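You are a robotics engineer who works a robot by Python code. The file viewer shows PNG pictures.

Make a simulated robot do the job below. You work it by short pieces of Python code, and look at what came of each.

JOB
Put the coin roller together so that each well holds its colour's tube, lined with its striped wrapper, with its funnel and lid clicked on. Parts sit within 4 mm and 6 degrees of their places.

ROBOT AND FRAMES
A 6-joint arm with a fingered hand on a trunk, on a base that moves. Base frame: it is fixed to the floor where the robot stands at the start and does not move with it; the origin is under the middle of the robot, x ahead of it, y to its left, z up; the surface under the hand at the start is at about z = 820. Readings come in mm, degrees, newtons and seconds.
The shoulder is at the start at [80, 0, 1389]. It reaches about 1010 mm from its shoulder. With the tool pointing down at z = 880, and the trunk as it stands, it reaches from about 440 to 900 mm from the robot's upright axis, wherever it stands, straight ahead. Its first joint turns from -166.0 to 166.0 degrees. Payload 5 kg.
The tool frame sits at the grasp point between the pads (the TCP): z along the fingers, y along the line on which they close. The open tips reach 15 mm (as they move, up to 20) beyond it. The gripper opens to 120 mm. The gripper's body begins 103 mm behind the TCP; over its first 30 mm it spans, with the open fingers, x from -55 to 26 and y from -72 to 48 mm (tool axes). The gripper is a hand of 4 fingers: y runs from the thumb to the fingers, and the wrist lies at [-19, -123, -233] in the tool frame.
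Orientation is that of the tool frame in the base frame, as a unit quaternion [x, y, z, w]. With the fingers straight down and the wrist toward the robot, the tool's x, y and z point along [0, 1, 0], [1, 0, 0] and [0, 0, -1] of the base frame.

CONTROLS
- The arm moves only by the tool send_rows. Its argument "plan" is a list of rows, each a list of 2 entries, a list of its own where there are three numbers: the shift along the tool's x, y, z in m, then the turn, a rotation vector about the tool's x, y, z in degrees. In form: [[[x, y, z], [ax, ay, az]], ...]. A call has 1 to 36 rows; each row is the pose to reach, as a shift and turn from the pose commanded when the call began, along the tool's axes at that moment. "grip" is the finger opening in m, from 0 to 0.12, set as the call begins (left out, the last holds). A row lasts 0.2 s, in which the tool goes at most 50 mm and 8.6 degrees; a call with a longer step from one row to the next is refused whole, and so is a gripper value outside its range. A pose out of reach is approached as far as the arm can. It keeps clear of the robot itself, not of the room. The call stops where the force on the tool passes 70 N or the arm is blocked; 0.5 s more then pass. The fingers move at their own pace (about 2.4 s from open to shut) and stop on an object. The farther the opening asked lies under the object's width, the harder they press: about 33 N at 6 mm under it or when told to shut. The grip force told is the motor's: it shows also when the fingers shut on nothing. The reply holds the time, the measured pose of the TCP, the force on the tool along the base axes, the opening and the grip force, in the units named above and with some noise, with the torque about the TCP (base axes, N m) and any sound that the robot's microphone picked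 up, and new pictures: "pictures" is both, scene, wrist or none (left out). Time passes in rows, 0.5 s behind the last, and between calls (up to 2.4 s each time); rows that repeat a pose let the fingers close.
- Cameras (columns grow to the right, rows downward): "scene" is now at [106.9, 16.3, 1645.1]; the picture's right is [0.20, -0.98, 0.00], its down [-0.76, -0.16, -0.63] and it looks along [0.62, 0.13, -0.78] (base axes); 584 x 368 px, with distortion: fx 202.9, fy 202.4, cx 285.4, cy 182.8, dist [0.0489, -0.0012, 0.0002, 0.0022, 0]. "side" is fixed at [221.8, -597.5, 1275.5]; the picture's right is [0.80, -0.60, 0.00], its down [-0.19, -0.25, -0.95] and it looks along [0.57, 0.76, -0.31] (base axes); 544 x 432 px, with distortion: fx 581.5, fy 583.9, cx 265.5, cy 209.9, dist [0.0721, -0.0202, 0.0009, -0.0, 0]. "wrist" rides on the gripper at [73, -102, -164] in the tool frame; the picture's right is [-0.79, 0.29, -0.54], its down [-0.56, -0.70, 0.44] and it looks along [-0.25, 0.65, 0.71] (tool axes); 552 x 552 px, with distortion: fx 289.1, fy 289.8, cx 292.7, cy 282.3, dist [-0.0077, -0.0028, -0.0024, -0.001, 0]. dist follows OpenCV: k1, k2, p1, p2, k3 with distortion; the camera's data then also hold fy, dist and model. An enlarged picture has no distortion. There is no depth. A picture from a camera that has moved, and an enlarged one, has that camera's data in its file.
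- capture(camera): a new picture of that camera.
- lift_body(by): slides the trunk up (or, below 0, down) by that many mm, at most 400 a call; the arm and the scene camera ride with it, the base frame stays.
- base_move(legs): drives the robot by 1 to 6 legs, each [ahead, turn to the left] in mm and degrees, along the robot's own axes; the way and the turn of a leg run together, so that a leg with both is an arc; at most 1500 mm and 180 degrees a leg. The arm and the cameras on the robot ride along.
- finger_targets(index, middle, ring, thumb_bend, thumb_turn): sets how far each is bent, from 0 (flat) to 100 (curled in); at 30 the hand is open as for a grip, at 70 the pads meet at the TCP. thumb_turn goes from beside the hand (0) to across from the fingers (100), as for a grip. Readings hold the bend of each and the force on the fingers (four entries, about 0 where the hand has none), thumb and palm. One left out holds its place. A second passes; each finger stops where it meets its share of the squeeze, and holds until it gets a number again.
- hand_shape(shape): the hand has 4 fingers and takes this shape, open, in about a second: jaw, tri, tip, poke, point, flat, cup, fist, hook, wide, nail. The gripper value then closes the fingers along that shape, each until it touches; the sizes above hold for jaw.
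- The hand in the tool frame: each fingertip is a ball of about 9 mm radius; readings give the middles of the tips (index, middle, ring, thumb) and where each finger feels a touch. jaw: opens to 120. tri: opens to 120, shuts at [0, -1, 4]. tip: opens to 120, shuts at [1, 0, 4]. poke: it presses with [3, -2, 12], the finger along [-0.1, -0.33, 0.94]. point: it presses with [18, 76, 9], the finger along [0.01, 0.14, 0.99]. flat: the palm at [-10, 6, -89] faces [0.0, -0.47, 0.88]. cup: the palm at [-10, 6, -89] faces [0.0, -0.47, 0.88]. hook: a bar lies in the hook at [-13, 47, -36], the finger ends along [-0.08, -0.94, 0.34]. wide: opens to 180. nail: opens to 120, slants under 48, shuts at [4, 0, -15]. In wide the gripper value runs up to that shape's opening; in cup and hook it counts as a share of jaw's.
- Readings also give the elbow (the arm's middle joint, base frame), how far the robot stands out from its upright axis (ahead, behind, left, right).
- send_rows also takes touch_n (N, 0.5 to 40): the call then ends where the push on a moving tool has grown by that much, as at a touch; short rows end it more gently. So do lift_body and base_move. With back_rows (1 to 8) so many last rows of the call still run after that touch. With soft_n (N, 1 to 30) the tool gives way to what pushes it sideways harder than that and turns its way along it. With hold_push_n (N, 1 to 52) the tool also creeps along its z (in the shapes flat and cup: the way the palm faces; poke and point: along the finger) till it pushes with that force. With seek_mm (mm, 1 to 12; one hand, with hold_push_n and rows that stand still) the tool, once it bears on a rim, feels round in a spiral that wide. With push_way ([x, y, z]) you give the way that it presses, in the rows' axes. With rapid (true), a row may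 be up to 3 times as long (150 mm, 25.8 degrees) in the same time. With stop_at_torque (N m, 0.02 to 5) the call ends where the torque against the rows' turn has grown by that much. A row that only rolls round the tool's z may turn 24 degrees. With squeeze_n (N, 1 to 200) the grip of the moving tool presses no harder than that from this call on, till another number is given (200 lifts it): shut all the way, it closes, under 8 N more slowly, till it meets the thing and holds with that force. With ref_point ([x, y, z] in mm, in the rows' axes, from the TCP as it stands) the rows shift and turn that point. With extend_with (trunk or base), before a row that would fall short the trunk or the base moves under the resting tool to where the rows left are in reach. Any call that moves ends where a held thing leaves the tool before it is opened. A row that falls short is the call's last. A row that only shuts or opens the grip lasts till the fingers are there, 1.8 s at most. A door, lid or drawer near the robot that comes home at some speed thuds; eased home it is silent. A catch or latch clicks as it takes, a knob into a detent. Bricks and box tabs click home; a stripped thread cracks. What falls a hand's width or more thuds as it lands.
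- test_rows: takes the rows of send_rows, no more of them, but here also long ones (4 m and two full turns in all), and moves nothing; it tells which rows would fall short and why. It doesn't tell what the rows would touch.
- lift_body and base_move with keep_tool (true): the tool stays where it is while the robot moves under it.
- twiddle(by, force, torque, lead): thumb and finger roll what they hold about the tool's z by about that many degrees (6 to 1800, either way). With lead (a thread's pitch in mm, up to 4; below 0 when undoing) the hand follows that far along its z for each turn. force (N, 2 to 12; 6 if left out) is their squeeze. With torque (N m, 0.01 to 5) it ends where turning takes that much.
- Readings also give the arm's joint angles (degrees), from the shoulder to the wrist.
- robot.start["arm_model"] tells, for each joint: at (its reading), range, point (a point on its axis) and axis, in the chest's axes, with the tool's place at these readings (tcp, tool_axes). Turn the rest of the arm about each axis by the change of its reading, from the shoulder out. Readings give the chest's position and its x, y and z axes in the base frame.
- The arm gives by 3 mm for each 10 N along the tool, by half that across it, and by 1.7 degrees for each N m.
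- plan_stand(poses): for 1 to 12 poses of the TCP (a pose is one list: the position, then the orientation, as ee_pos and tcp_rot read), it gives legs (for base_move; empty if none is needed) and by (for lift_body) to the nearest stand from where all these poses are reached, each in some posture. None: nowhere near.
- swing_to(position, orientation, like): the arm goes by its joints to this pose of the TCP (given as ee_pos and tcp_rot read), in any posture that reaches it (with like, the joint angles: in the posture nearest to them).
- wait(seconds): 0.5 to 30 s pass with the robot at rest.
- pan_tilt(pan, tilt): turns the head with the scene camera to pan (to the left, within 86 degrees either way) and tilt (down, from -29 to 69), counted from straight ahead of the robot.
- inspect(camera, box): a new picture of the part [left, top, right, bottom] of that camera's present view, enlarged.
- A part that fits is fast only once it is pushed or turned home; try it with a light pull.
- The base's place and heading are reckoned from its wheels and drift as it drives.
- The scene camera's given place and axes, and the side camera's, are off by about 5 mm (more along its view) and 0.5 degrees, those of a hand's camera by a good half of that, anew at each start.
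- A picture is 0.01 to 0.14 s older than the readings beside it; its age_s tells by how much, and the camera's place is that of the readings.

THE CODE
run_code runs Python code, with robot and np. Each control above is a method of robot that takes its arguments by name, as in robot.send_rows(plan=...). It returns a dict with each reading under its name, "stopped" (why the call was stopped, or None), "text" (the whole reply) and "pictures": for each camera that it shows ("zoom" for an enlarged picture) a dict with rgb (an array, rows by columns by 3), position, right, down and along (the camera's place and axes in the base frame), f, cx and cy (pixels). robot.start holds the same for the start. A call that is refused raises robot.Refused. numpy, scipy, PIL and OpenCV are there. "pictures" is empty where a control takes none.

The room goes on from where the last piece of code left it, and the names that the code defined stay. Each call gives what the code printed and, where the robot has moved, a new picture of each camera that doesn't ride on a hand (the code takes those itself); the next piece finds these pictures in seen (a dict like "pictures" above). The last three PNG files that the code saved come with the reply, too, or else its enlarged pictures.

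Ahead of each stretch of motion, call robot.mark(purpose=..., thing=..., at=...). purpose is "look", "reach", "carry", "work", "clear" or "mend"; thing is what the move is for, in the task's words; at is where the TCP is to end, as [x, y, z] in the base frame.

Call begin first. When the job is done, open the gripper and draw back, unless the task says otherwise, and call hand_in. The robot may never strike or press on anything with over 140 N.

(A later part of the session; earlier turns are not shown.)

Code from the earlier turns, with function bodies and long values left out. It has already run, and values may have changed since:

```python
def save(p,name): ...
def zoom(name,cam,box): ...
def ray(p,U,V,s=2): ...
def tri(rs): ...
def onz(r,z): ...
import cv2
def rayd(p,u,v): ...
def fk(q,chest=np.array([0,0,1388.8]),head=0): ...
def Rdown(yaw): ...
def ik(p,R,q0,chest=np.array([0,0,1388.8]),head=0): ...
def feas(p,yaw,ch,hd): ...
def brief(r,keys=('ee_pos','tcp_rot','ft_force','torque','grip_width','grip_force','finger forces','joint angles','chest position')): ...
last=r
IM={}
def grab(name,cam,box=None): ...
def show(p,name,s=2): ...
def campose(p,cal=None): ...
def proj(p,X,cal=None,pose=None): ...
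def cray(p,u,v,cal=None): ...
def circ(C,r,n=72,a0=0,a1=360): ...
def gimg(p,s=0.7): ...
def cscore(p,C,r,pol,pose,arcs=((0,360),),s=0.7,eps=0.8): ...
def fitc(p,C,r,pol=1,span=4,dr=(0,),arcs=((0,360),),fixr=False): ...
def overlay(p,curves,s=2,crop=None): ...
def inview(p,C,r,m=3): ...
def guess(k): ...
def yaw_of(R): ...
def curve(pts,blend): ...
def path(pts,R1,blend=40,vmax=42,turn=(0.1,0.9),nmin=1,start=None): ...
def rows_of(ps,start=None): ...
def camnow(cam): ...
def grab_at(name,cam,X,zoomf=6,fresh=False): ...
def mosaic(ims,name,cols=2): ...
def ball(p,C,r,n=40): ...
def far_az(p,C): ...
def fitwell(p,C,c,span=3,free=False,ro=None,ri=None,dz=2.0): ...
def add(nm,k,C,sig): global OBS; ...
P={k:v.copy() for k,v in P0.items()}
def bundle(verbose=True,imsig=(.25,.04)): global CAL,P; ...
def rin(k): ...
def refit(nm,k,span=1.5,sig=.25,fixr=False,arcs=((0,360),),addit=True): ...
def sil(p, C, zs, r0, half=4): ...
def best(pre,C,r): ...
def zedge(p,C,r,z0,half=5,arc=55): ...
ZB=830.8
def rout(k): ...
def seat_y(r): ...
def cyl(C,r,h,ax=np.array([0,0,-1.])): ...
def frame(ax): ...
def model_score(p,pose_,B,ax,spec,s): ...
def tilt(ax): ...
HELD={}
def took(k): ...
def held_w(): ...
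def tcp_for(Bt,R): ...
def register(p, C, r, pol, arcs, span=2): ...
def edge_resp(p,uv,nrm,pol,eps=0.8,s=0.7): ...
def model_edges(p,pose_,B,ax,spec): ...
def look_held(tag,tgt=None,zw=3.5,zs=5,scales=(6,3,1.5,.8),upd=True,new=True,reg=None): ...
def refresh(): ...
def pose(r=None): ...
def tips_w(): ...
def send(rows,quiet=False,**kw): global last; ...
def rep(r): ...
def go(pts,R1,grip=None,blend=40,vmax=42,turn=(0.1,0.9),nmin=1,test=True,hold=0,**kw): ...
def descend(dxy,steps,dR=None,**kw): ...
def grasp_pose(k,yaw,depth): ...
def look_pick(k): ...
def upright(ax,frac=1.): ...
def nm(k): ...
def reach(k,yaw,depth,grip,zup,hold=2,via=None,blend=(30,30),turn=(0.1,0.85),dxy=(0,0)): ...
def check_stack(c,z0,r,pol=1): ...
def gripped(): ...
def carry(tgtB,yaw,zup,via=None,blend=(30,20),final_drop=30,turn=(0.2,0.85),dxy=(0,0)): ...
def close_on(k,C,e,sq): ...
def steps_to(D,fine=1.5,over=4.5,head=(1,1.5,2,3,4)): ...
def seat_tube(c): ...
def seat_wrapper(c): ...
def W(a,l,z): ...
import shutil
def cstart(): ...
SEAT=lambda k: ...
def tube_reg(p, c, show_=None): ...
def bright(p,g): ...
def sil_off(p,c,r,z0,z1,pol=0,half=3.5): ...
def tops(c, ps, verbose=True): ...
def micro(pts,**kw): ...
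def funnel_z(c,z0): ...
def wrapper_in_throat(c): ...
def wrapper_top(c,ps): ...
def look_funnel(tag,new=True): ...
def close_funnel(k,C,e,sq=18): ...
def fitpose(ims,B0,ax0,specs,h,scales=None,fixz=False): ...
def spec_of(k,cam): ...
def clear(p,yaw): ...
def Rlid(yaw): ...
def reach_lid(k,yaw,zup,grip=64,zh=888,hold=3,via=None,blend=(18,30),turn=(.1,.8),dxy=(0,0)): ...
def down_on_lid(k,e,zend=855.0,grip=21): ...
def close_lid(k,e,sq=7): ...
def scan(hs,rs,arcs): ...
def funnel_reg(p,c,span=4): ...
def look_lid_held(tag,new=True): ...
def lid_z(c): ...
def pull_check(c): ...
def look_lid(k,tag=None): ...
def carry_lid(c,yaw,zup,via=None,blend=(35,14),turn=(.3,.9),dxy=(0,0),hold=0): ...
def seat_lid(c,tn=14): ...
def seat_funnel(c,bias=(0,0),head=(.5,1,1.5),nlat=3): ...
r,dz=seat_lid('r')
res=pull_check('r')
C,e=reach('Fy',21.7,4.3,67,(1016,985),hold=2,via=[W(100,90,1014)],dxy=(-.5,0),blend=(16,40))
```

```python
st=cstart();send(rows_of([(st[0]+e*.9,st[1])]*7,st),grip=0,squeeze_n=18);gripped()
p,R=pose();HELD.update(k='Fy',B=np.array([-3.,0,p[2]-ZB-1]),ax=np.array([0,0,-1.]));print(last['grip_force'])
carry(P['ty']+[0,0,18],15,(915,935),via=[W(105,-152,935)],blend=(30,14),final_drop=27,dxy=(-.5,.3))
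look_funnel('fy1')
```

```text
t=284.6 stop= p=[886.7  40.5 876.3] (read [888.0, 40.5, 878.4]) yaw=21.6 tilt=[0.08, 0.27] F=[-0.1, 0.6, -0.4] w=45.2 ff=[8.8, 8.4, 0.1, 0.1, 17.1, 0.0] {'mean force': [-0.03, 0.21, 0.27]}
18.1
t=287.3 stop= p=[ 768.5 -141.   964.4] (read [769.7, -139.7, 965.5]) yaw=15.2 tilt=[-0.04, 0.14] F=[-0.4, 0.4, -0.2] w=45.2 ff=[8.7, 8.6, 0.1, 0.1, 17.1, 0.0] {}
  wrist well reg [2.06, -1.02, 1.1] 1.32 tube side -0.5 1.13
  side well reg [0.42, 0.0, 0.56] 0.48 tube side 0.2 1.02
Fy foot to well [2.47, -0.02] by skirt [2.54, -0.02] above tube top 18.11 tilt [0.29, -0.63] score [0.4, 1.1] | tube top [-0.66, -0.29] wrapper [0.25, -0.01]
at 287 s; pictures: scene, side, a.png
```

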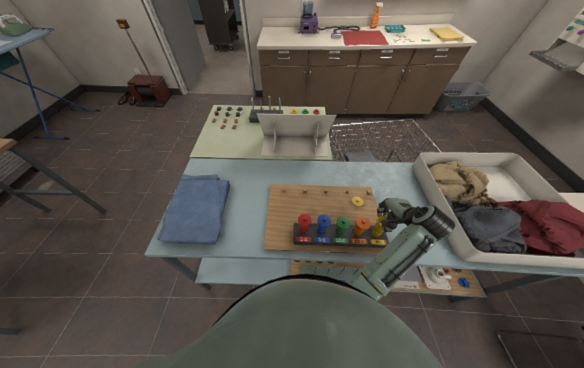

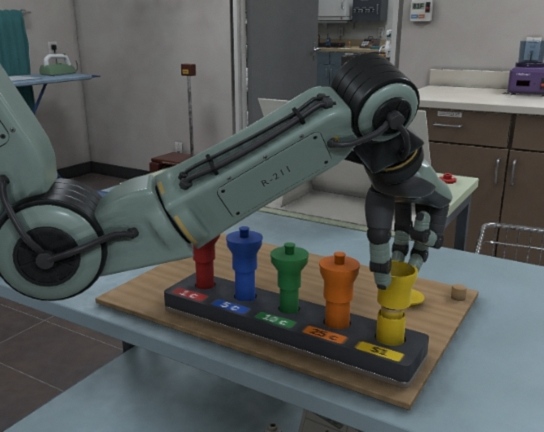

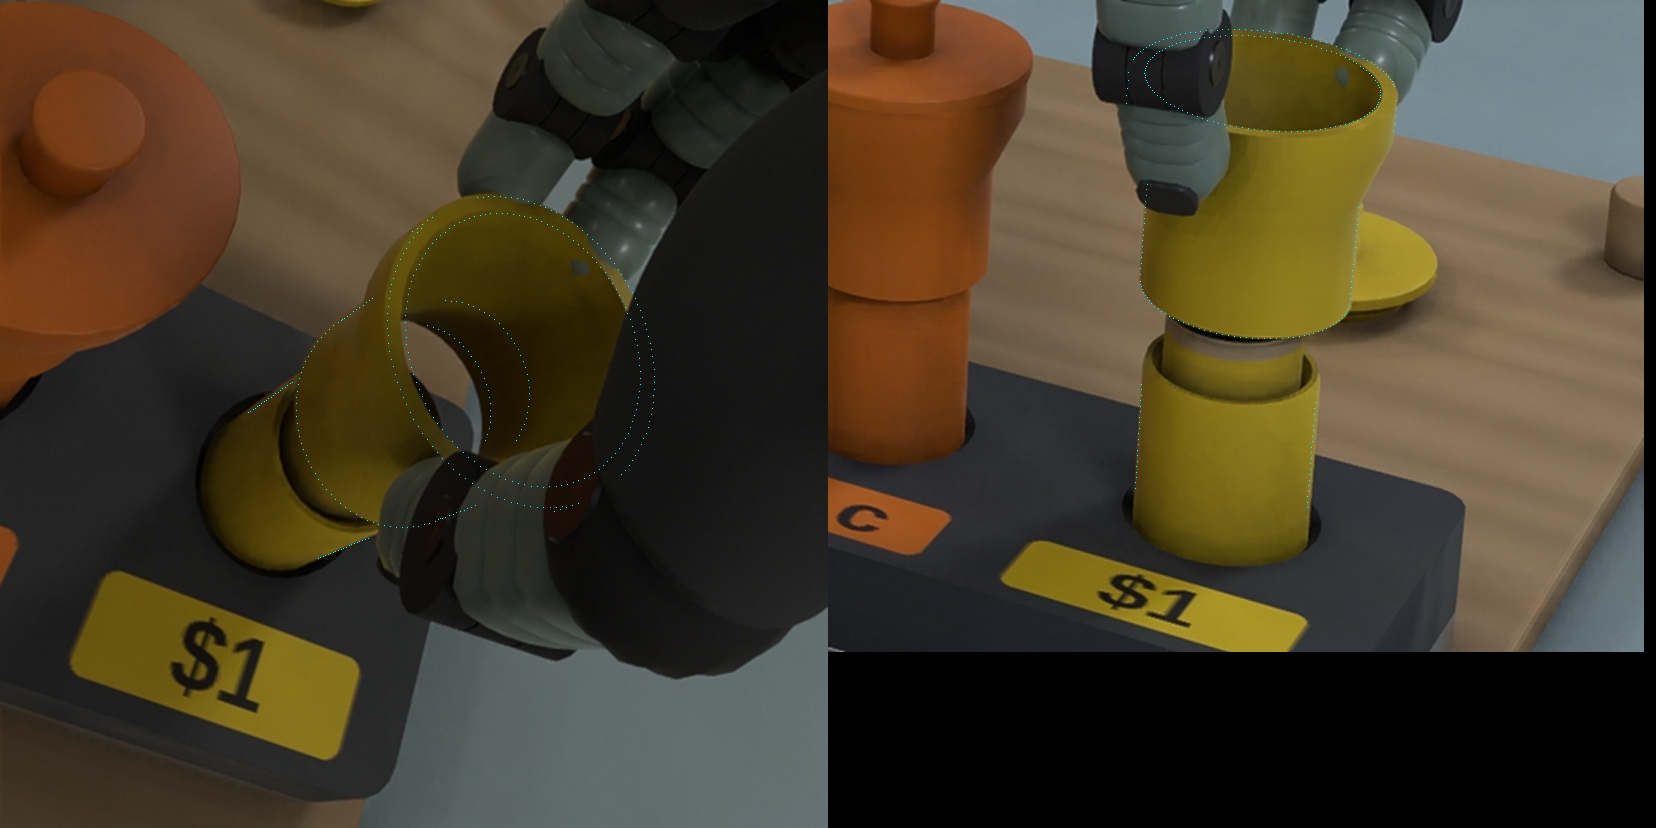

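```python
r,dz=seat_funnel('y',bias=(.2,0))
show(bright(grab_at('x','wrist',held_w()[0]+[0,0,20],4.5,fresh=True),2),'a',1.3);show(IM['chk'],'b',1.3)
```

```text
t=291.6 stop=stopped in row 19: the force on the tool changed by as much  p=[ 765.9 -139.2  938.5] (read [765.7, -139.2, 938.9]) yaw=15.2 tilt=[0.33, -0.83] F=[-0.9, 0.5, 1.9] w=45.1 ff=[9.2, 8.5, 0.0, 0.0, 17.5, 0.0] {'heard': 'snap'}
y funnel foot z 891.9 ( -9.3 from tube top ) rim z 939.4 side offset 0.65
at 292 s; pictures: scene, side, a.png, b.png
```

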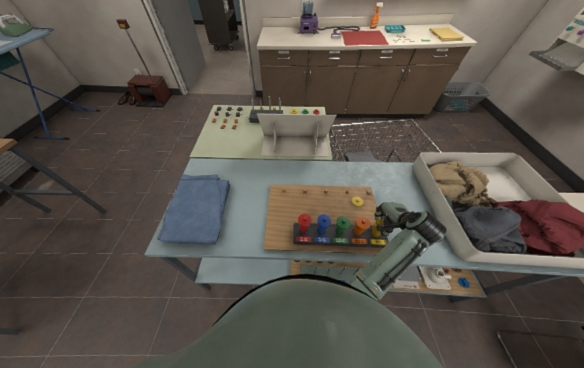

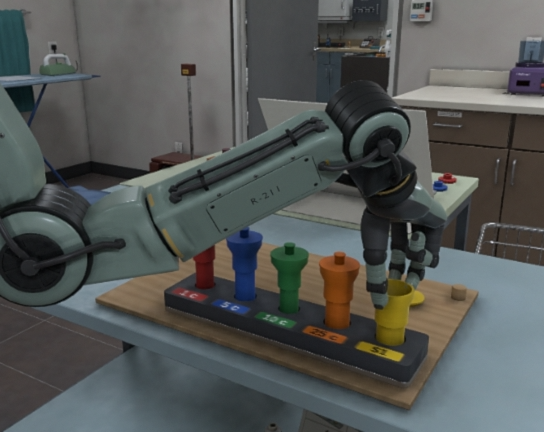

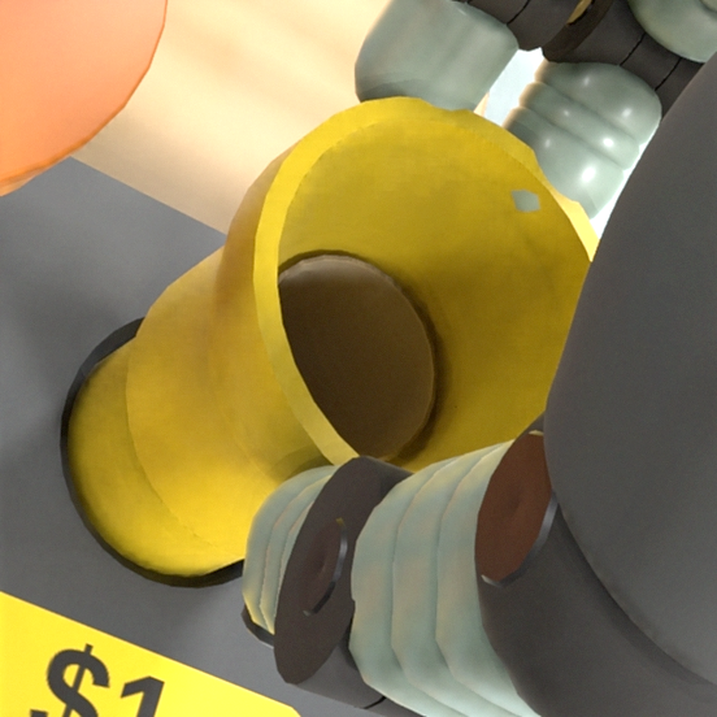

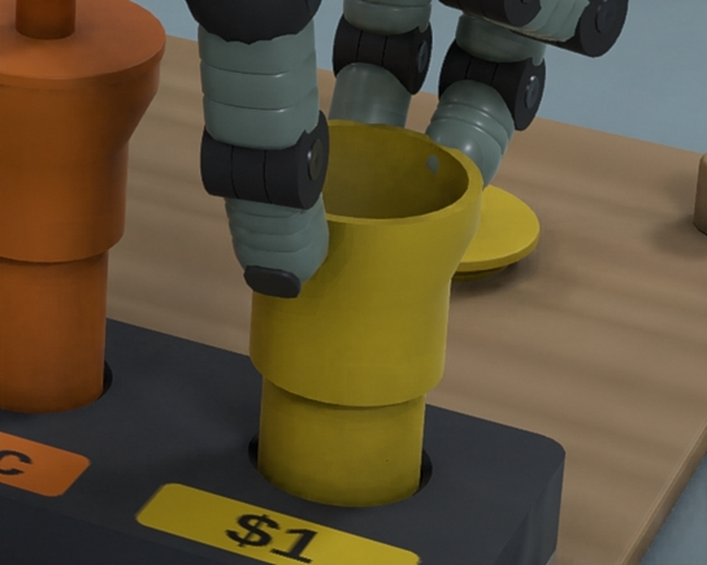

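```python
P['fy']=np.array([*P['Hy'][:2],939.2])
C,e=reach_lid('Ly',15,(985,975),grip=64,zh=889,hold=3,blend=(18,35),dxy=(-1.5,.5))
print(last.get('touch'));funnel_z('y',939.2)
```

```text
t=295.6 stop= p=[919.7 -38.1 888.6] (read [919.7, -38.3, 887.8]) yaw=14.8 tilt=[2.24, 0.78] F=[-0.4, 0.4, 0.6] w=63.7 ff=[0.0, 0.1, 0.1, 0.0, 0.1, 0.0] {}
Ly seen at [921.5 -40.6 854.2] vs map [-1.6  0.2] score 0.72 hand should shift [ 0. -2.] tips over knob top [30.8 30.2 29.5]
None
y funnel foot z 891.9 ( -9.3 from tube top ) rim z 939.4 side offset 0.55
at 296 s; pictures: scene, side, a.png
```

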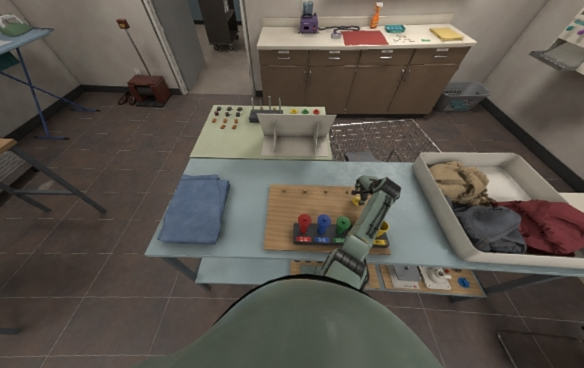

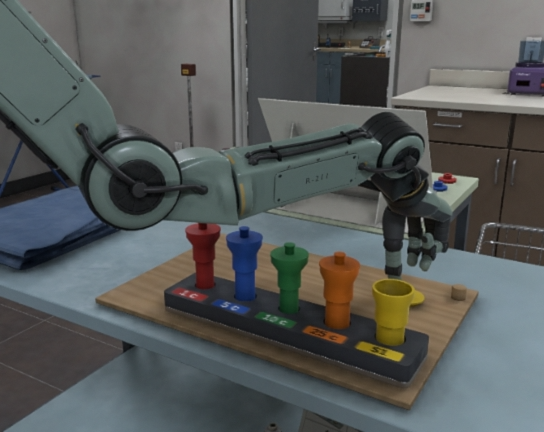

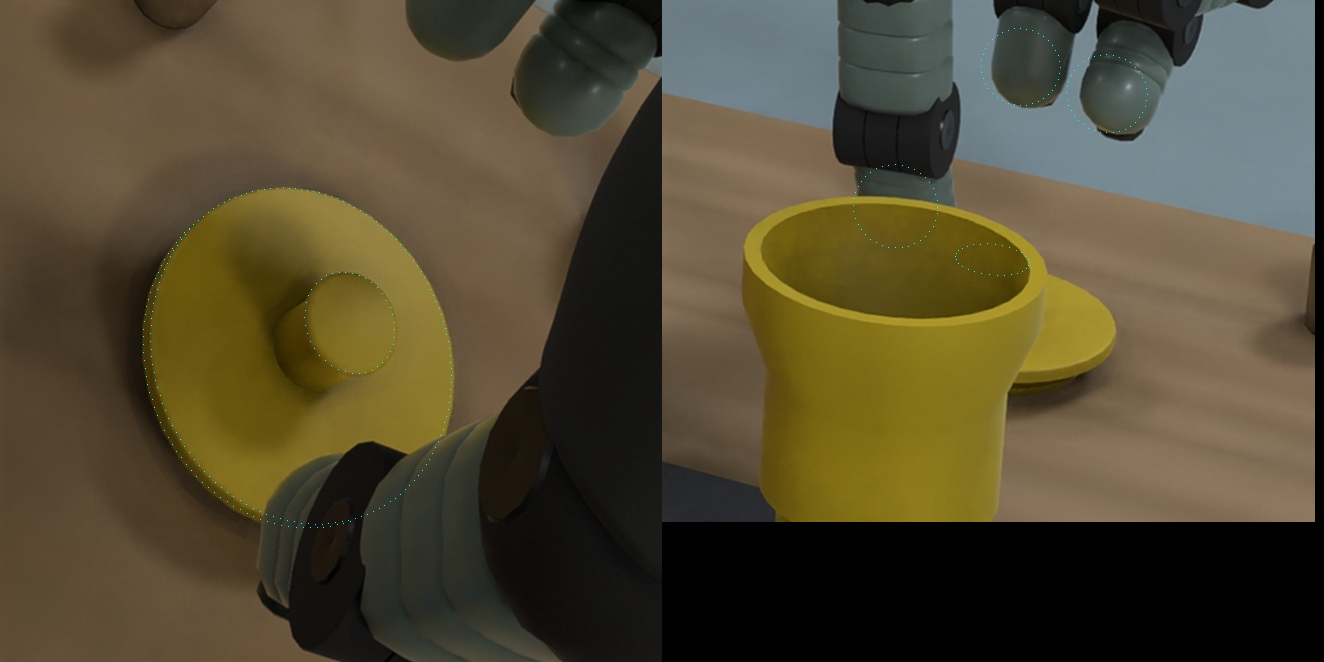

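```python
C,e=down_on_lid('Ly',e,grip=19);shutil.copy('a.png','b.png')
assert np.linalg.norm(e)<3.5 and abs(cstart()[0][2]-857.5)<2.2
close_lid('Ly',np.zeros(3),8);gripped()
carry_lid('y',15,(950,962),via=[W(90,-153,962)],turn=(.25,.85),dxy=(0,0));print(last.get('touch'))
look_lid_held('ly1')
```

```text
t=298.7 stop=stopped in row 13: the force on the tool changed by as much  p=[921.1 -42.5 857.9] (read [920.0, -43.7, 858.8]) yaw=14.7 tilt=[2.3, 0.59] F=[-0.4, -0.5, 0.5] w=19.0 ff=[0.0, 0.1, 0.0, 0.0, 0.4, 0.0] {}
 touch [None, None, None, [5.0, -24.3, 16.0]] tips [[10.8, 19.1, 4.5], [-10.9, 19.0, 4.5], [-33.1, -8.9, -66.5], [-0.3, -19.8, 4.1]]
Ly seen at [922.7 -41.3 854.2] vs map [-0.4 -0.5] score 0.57 hand should shift [-0.1  1.8] tips over knob top [ 0.1  0.1 -1.1]
t=299.9 stop= p=[920.9 -42.6 857.9] (read [919.8, -43.7, 858.8]) yaw=14.7 tilt=[2.28, 0.59] F=[-0.2, -0.2, 0.7] w=4.7 ff=[3.9, 1.8, 0.0, 0.0, 6.4, 0.1] {'mean force': [-0.1, 0.06, 1.14]}
 tips [[11.2, 12.1, 4.4], [-10.6, 12.2, 4.8], [-32.4, -7.8, -68.2], [0.2, -14.5, 4.0]] touch [[7.0, 7.7, 2.8], [-6.6, 7.8, 2.7], None, [2.7, -7.7, 5.4]] 6.5
t=302.5 stop= p=[ 764.7 -141.   968.5] (read [763.2, -139.7, 968.0]) yaw=15.1 tilt=[0.11, 0.26] F=[-0.7, 0.1, -0.9] w=5.7 ff=[6.0, 2.6, 0.0, 0.0, 8.1, 0.0] {}
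[[7.0, 9.3, 2.5], [-5.4, 7.2, 1.4], None, [1.1, -5.9, 3.0]]
 funnel in wrist [-0.53, 1.72, -0.68] 0.64
 funnel in side [-0.19, 0.18, 0.1] 1.24
Ly plug foot to funnel rim [-0.23, 0.36, 4.19] tilt [-0.66, 3.41] score [0.92, 0.92] in tool [-3.   2.5 25.1] [0.064, 0.007, -0.998]
at 302 s; pictures: scene, side, b.png, a.png
```

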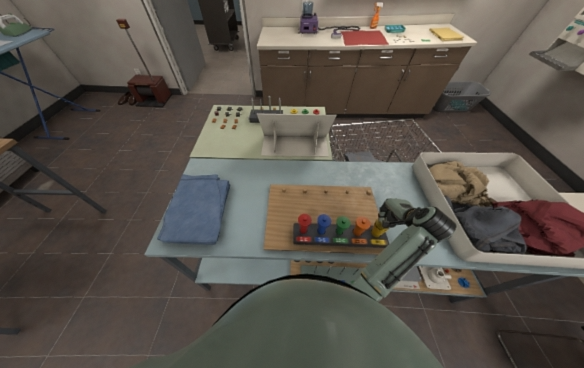

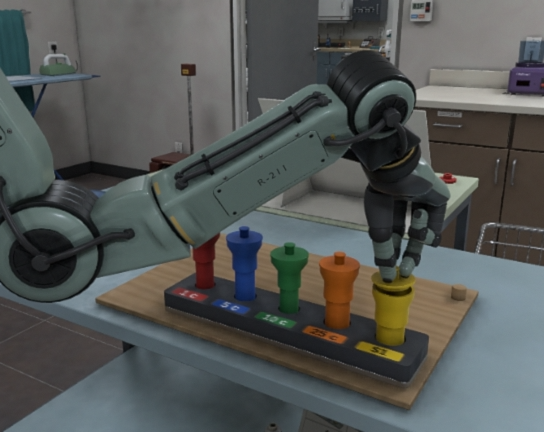

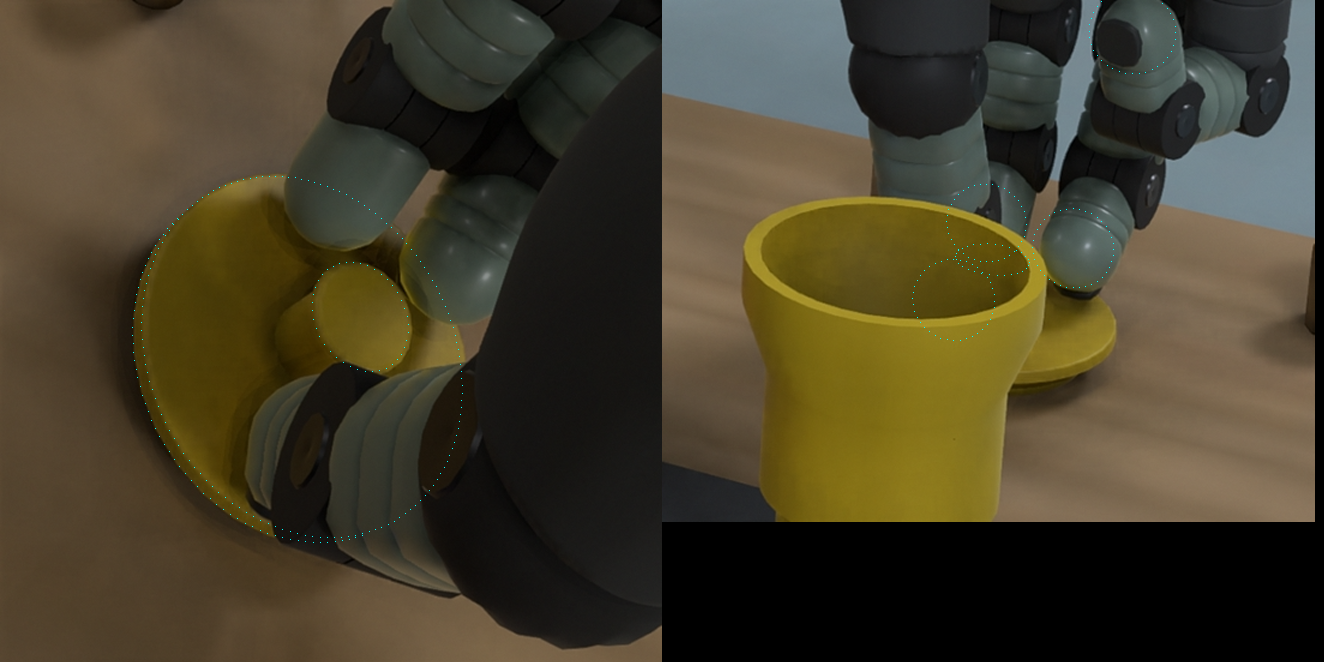

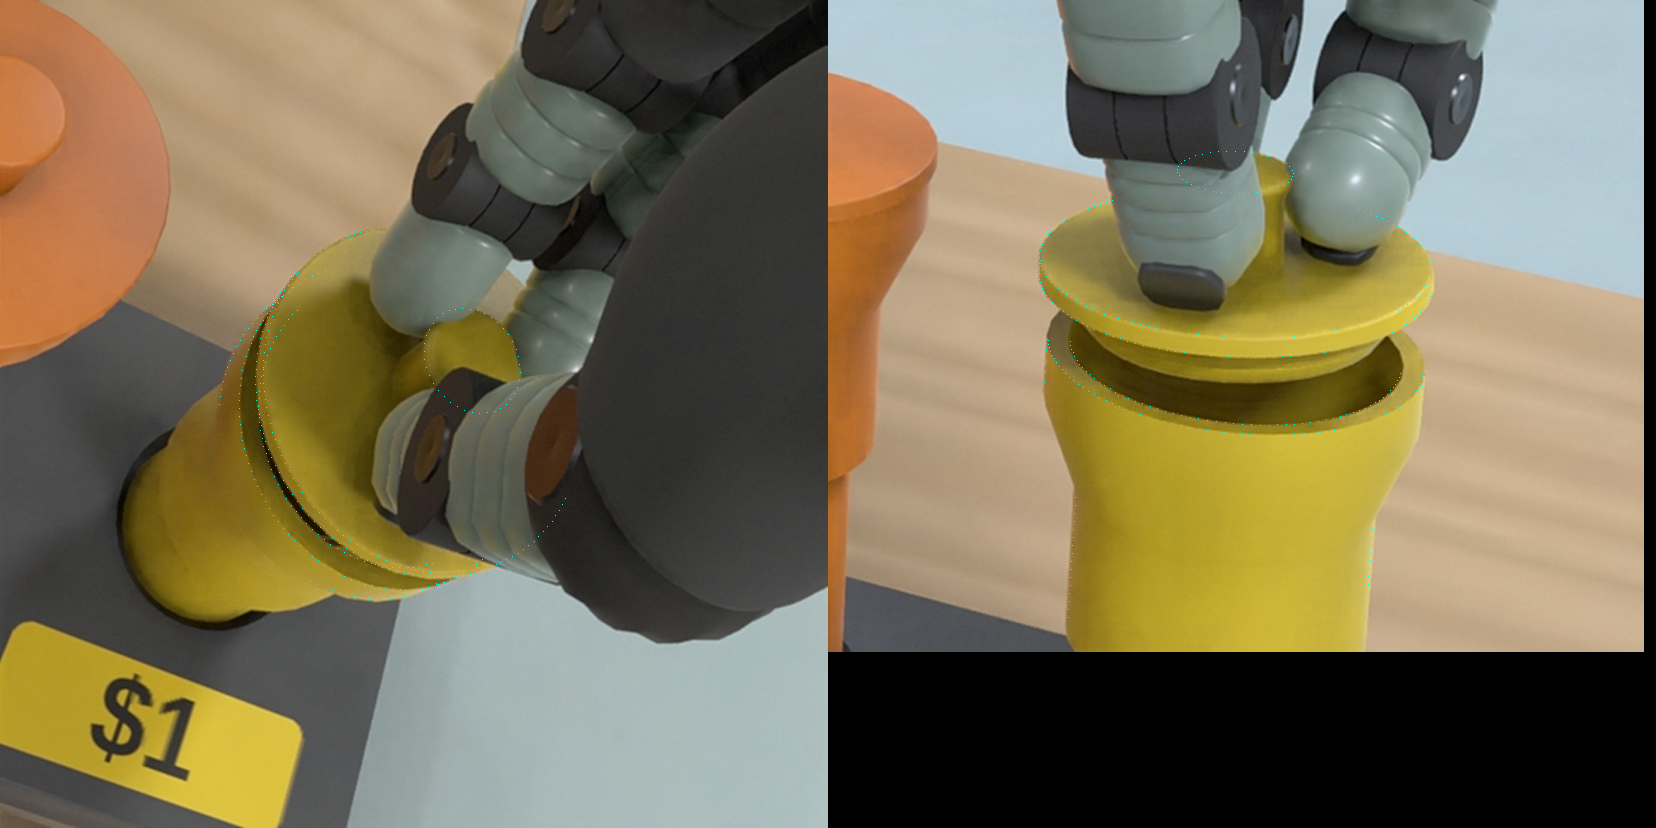

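```python
r,dz=seat_lid('y')
assert r.get('heard')=='snap' and abs(dz)<.8
res=pull_check('y');print(res)
assert res[0]>2 and abs(res[1])<.8
HELD.clear();p,_=pose()
robot.mark(purpose='clear',thing='coin roller',at=[790,-190,1100])
go([[p[0],p[1],1030],[790,-190,1100]],Rdown(5),grip=80,blend=35,hold=2,turn=(.3,.95))
ims=[]
for c in 'rbgoy':
    funnel_z(c,P['f'+c][2]);ims.append(lid_z(c)[1])
show(grab('fin_s','side',[160,205,440,390]),'a',2.4)
camnow('scene');show(grab_at('fin_c','scene',P['fg']-[0,0,40],4.5),'b',2.2)
mosaic([cv2.resize(i,None,fx=.66,fy=.66,interpolation=cv2.INTER_AREA) for i in ims],'c',3)
```

```text
t=306.1 stop=stopped in row 15: the force on the tool changed by as much  p=[ 765.2 -143.1  956.6] (read [764.4, -143.0, 957.3]) yaw=15.0 tilt=[-0.57, 3.41] F=[-1.2, -0.4, 3.2] w=5.6 ff=[7.6, 2.5, 0.0, 0.0, 12.2, 0.0] {'heard': 'snap'}
y lid underside over nominal rim 0.0 side -0.4 tilt [-0.1, 0.8] score 0.67
y funnel foot z 892.1 ( -9.1 from tube top ) rim z 940.6 side offset -0.2
y funnel foot z 896.0 ( -5.2 from tube top ) rim z 944.4 side offset -0.05
y lid underside over nominal rim 4.2 side -0.0 tilt [0.5, 0.2] score 0.67
funnel rose 3.9 lid rose to 4.2 F [0.0, -0.6, -0.6]
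t=309.2 stop=stopped in row 6: the force on the tool changed by as much a p=[ 763.8 -143.   956. ] (read [763.8, -142.5, 957.3]) yaw=15.1 tilt=[-0.48, 3.35] F=[1.0, -0.5, 0.0] w=5.7 ff=[7.7, 2.6, 0.0, 0.1, 9.6, 0.1] {}
y funnel foot z 892.2 ( -9.0 from tube top ) rim z 940.5 side offset 0.15
y lid underside over nominal rim 0.4 side 0.0 tilt [0.5, 0.3] score 0.68
(np.float64(3.9000000000003183), np.float64(0.10000000000002274), np.float64(0.3582813807616358))
t=313.3 stop= p=[ 789.7 -189.2 1098.7] (read [789.6, -187.9, 1099.8]) yaw=4.9 tilt=[0.01, 0.28] F=[0.1, 0.0, -0.4] w=81.1 ff=[0.0, 0.1, 0.0, 0.0, 0.0, 0.0] {}
r funnel foot z 912.1 ( -9.3 from tube top ) rim z 964.4 side offset 0.05
r lid underside over nominal rim -0.1 side -0.1 tilt [-0.3, 0.2] score 1.08
b funnel foot z 913.9 ( -9.2 from tube top ) rim z 966.2 side offset 0.3
b lid underside over nominal rim 0.2 side 0.1 tilt [-0.3, 0.0] score 0.92
g funnel foot z 903.8 ( -9.8 from tube top ) rim z 956.2 side offset 0.2
g lid underside over nominal rim -0.1 side 0.1 tilt [-0.2, -0.0] score 0.95
o funnel foot z 906.1 ( -9.0 from tube top ) rim z 958.6 side offset -0.1
o lid underside over nominal rim 0.4 side -0.3 tilt [-0.2, 0.0] score 0.88
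y funnel foot z 892.2 ( -9.0 from tube top ) rim z 942.6 side offset 0.15
y lid underside over nominal rim 0.4 side -0.2 tilt [-0.2, 0.1] score 0.77
at 313 s; pictures: scene, side, a.png, b.png, c.png
```

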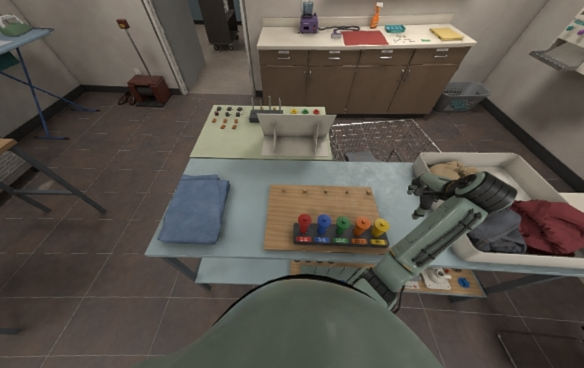

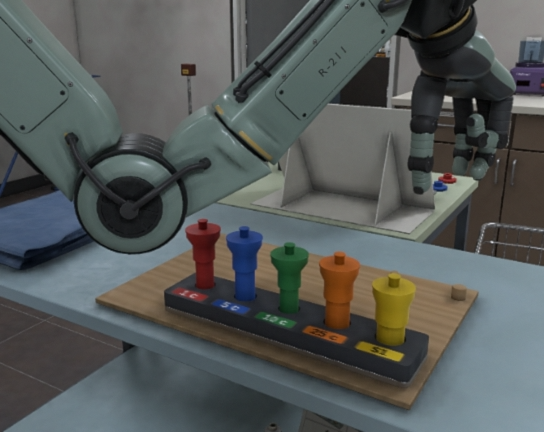

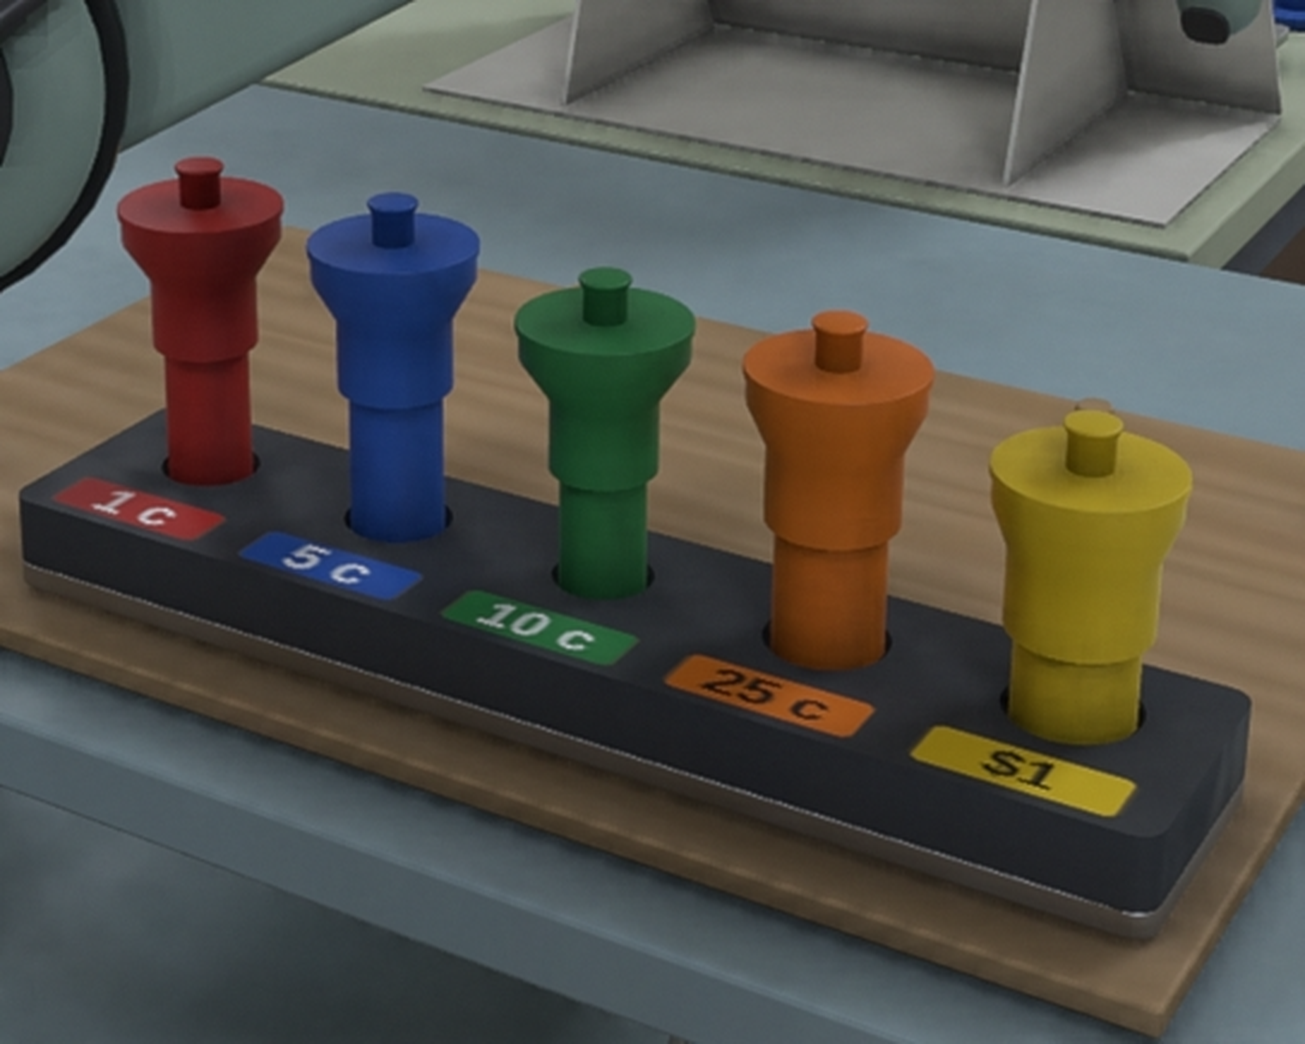

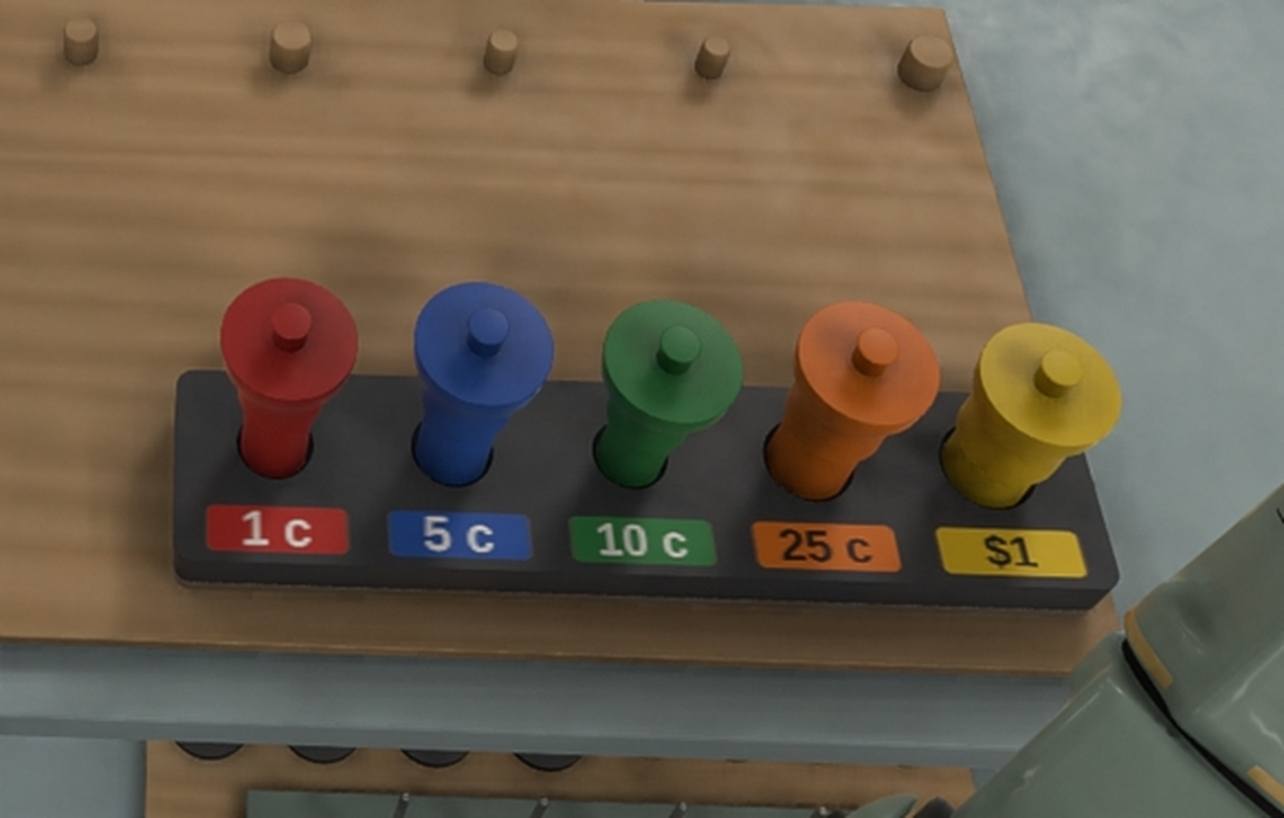

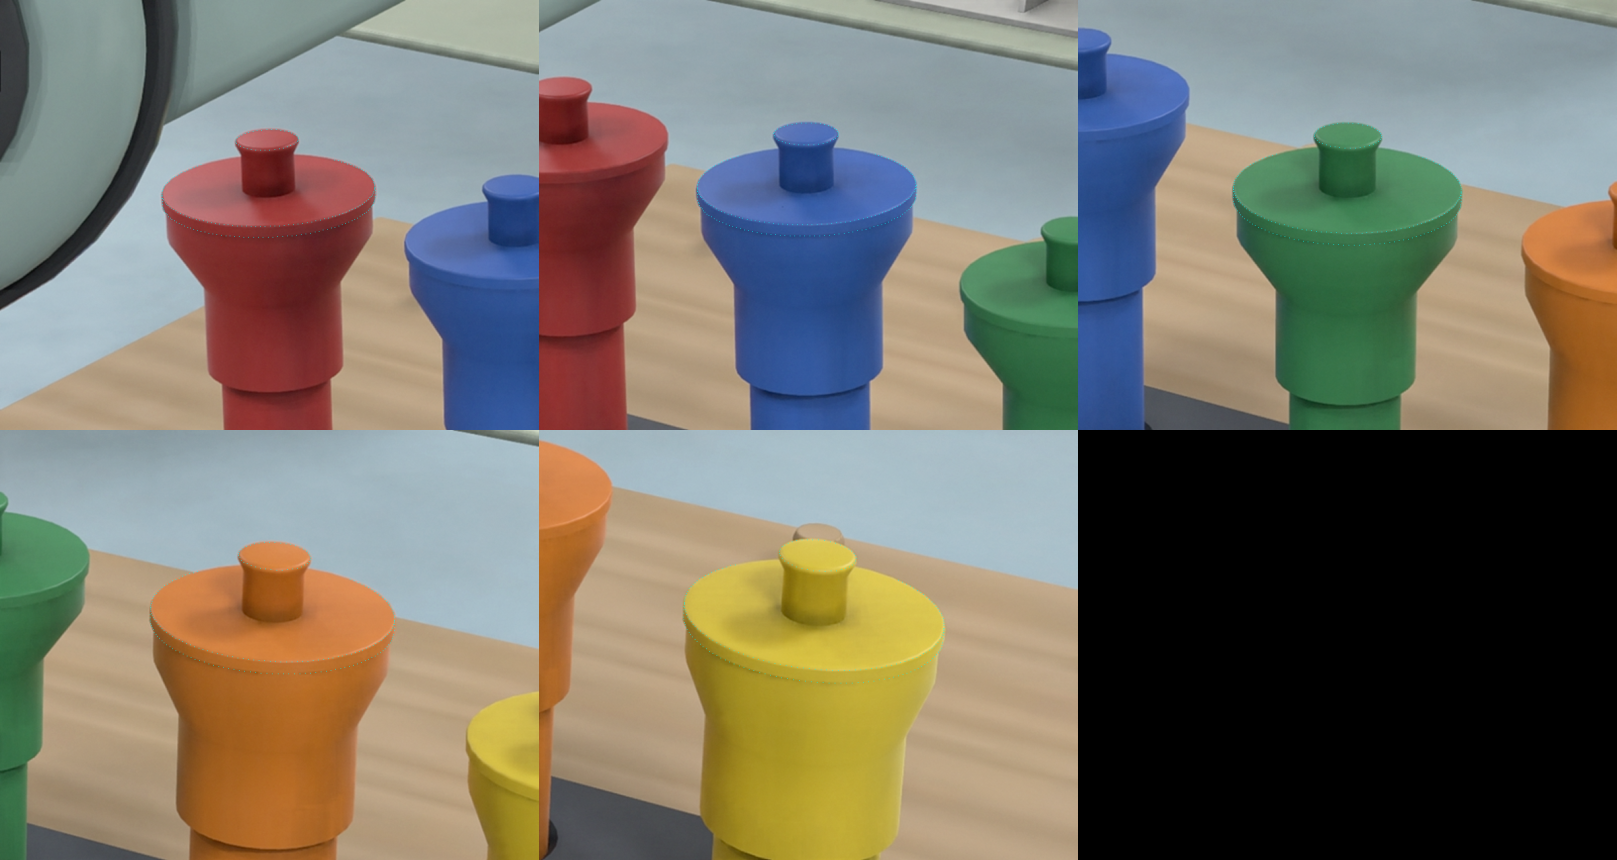

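Request:
hand_in()

```text
Handed in.
```

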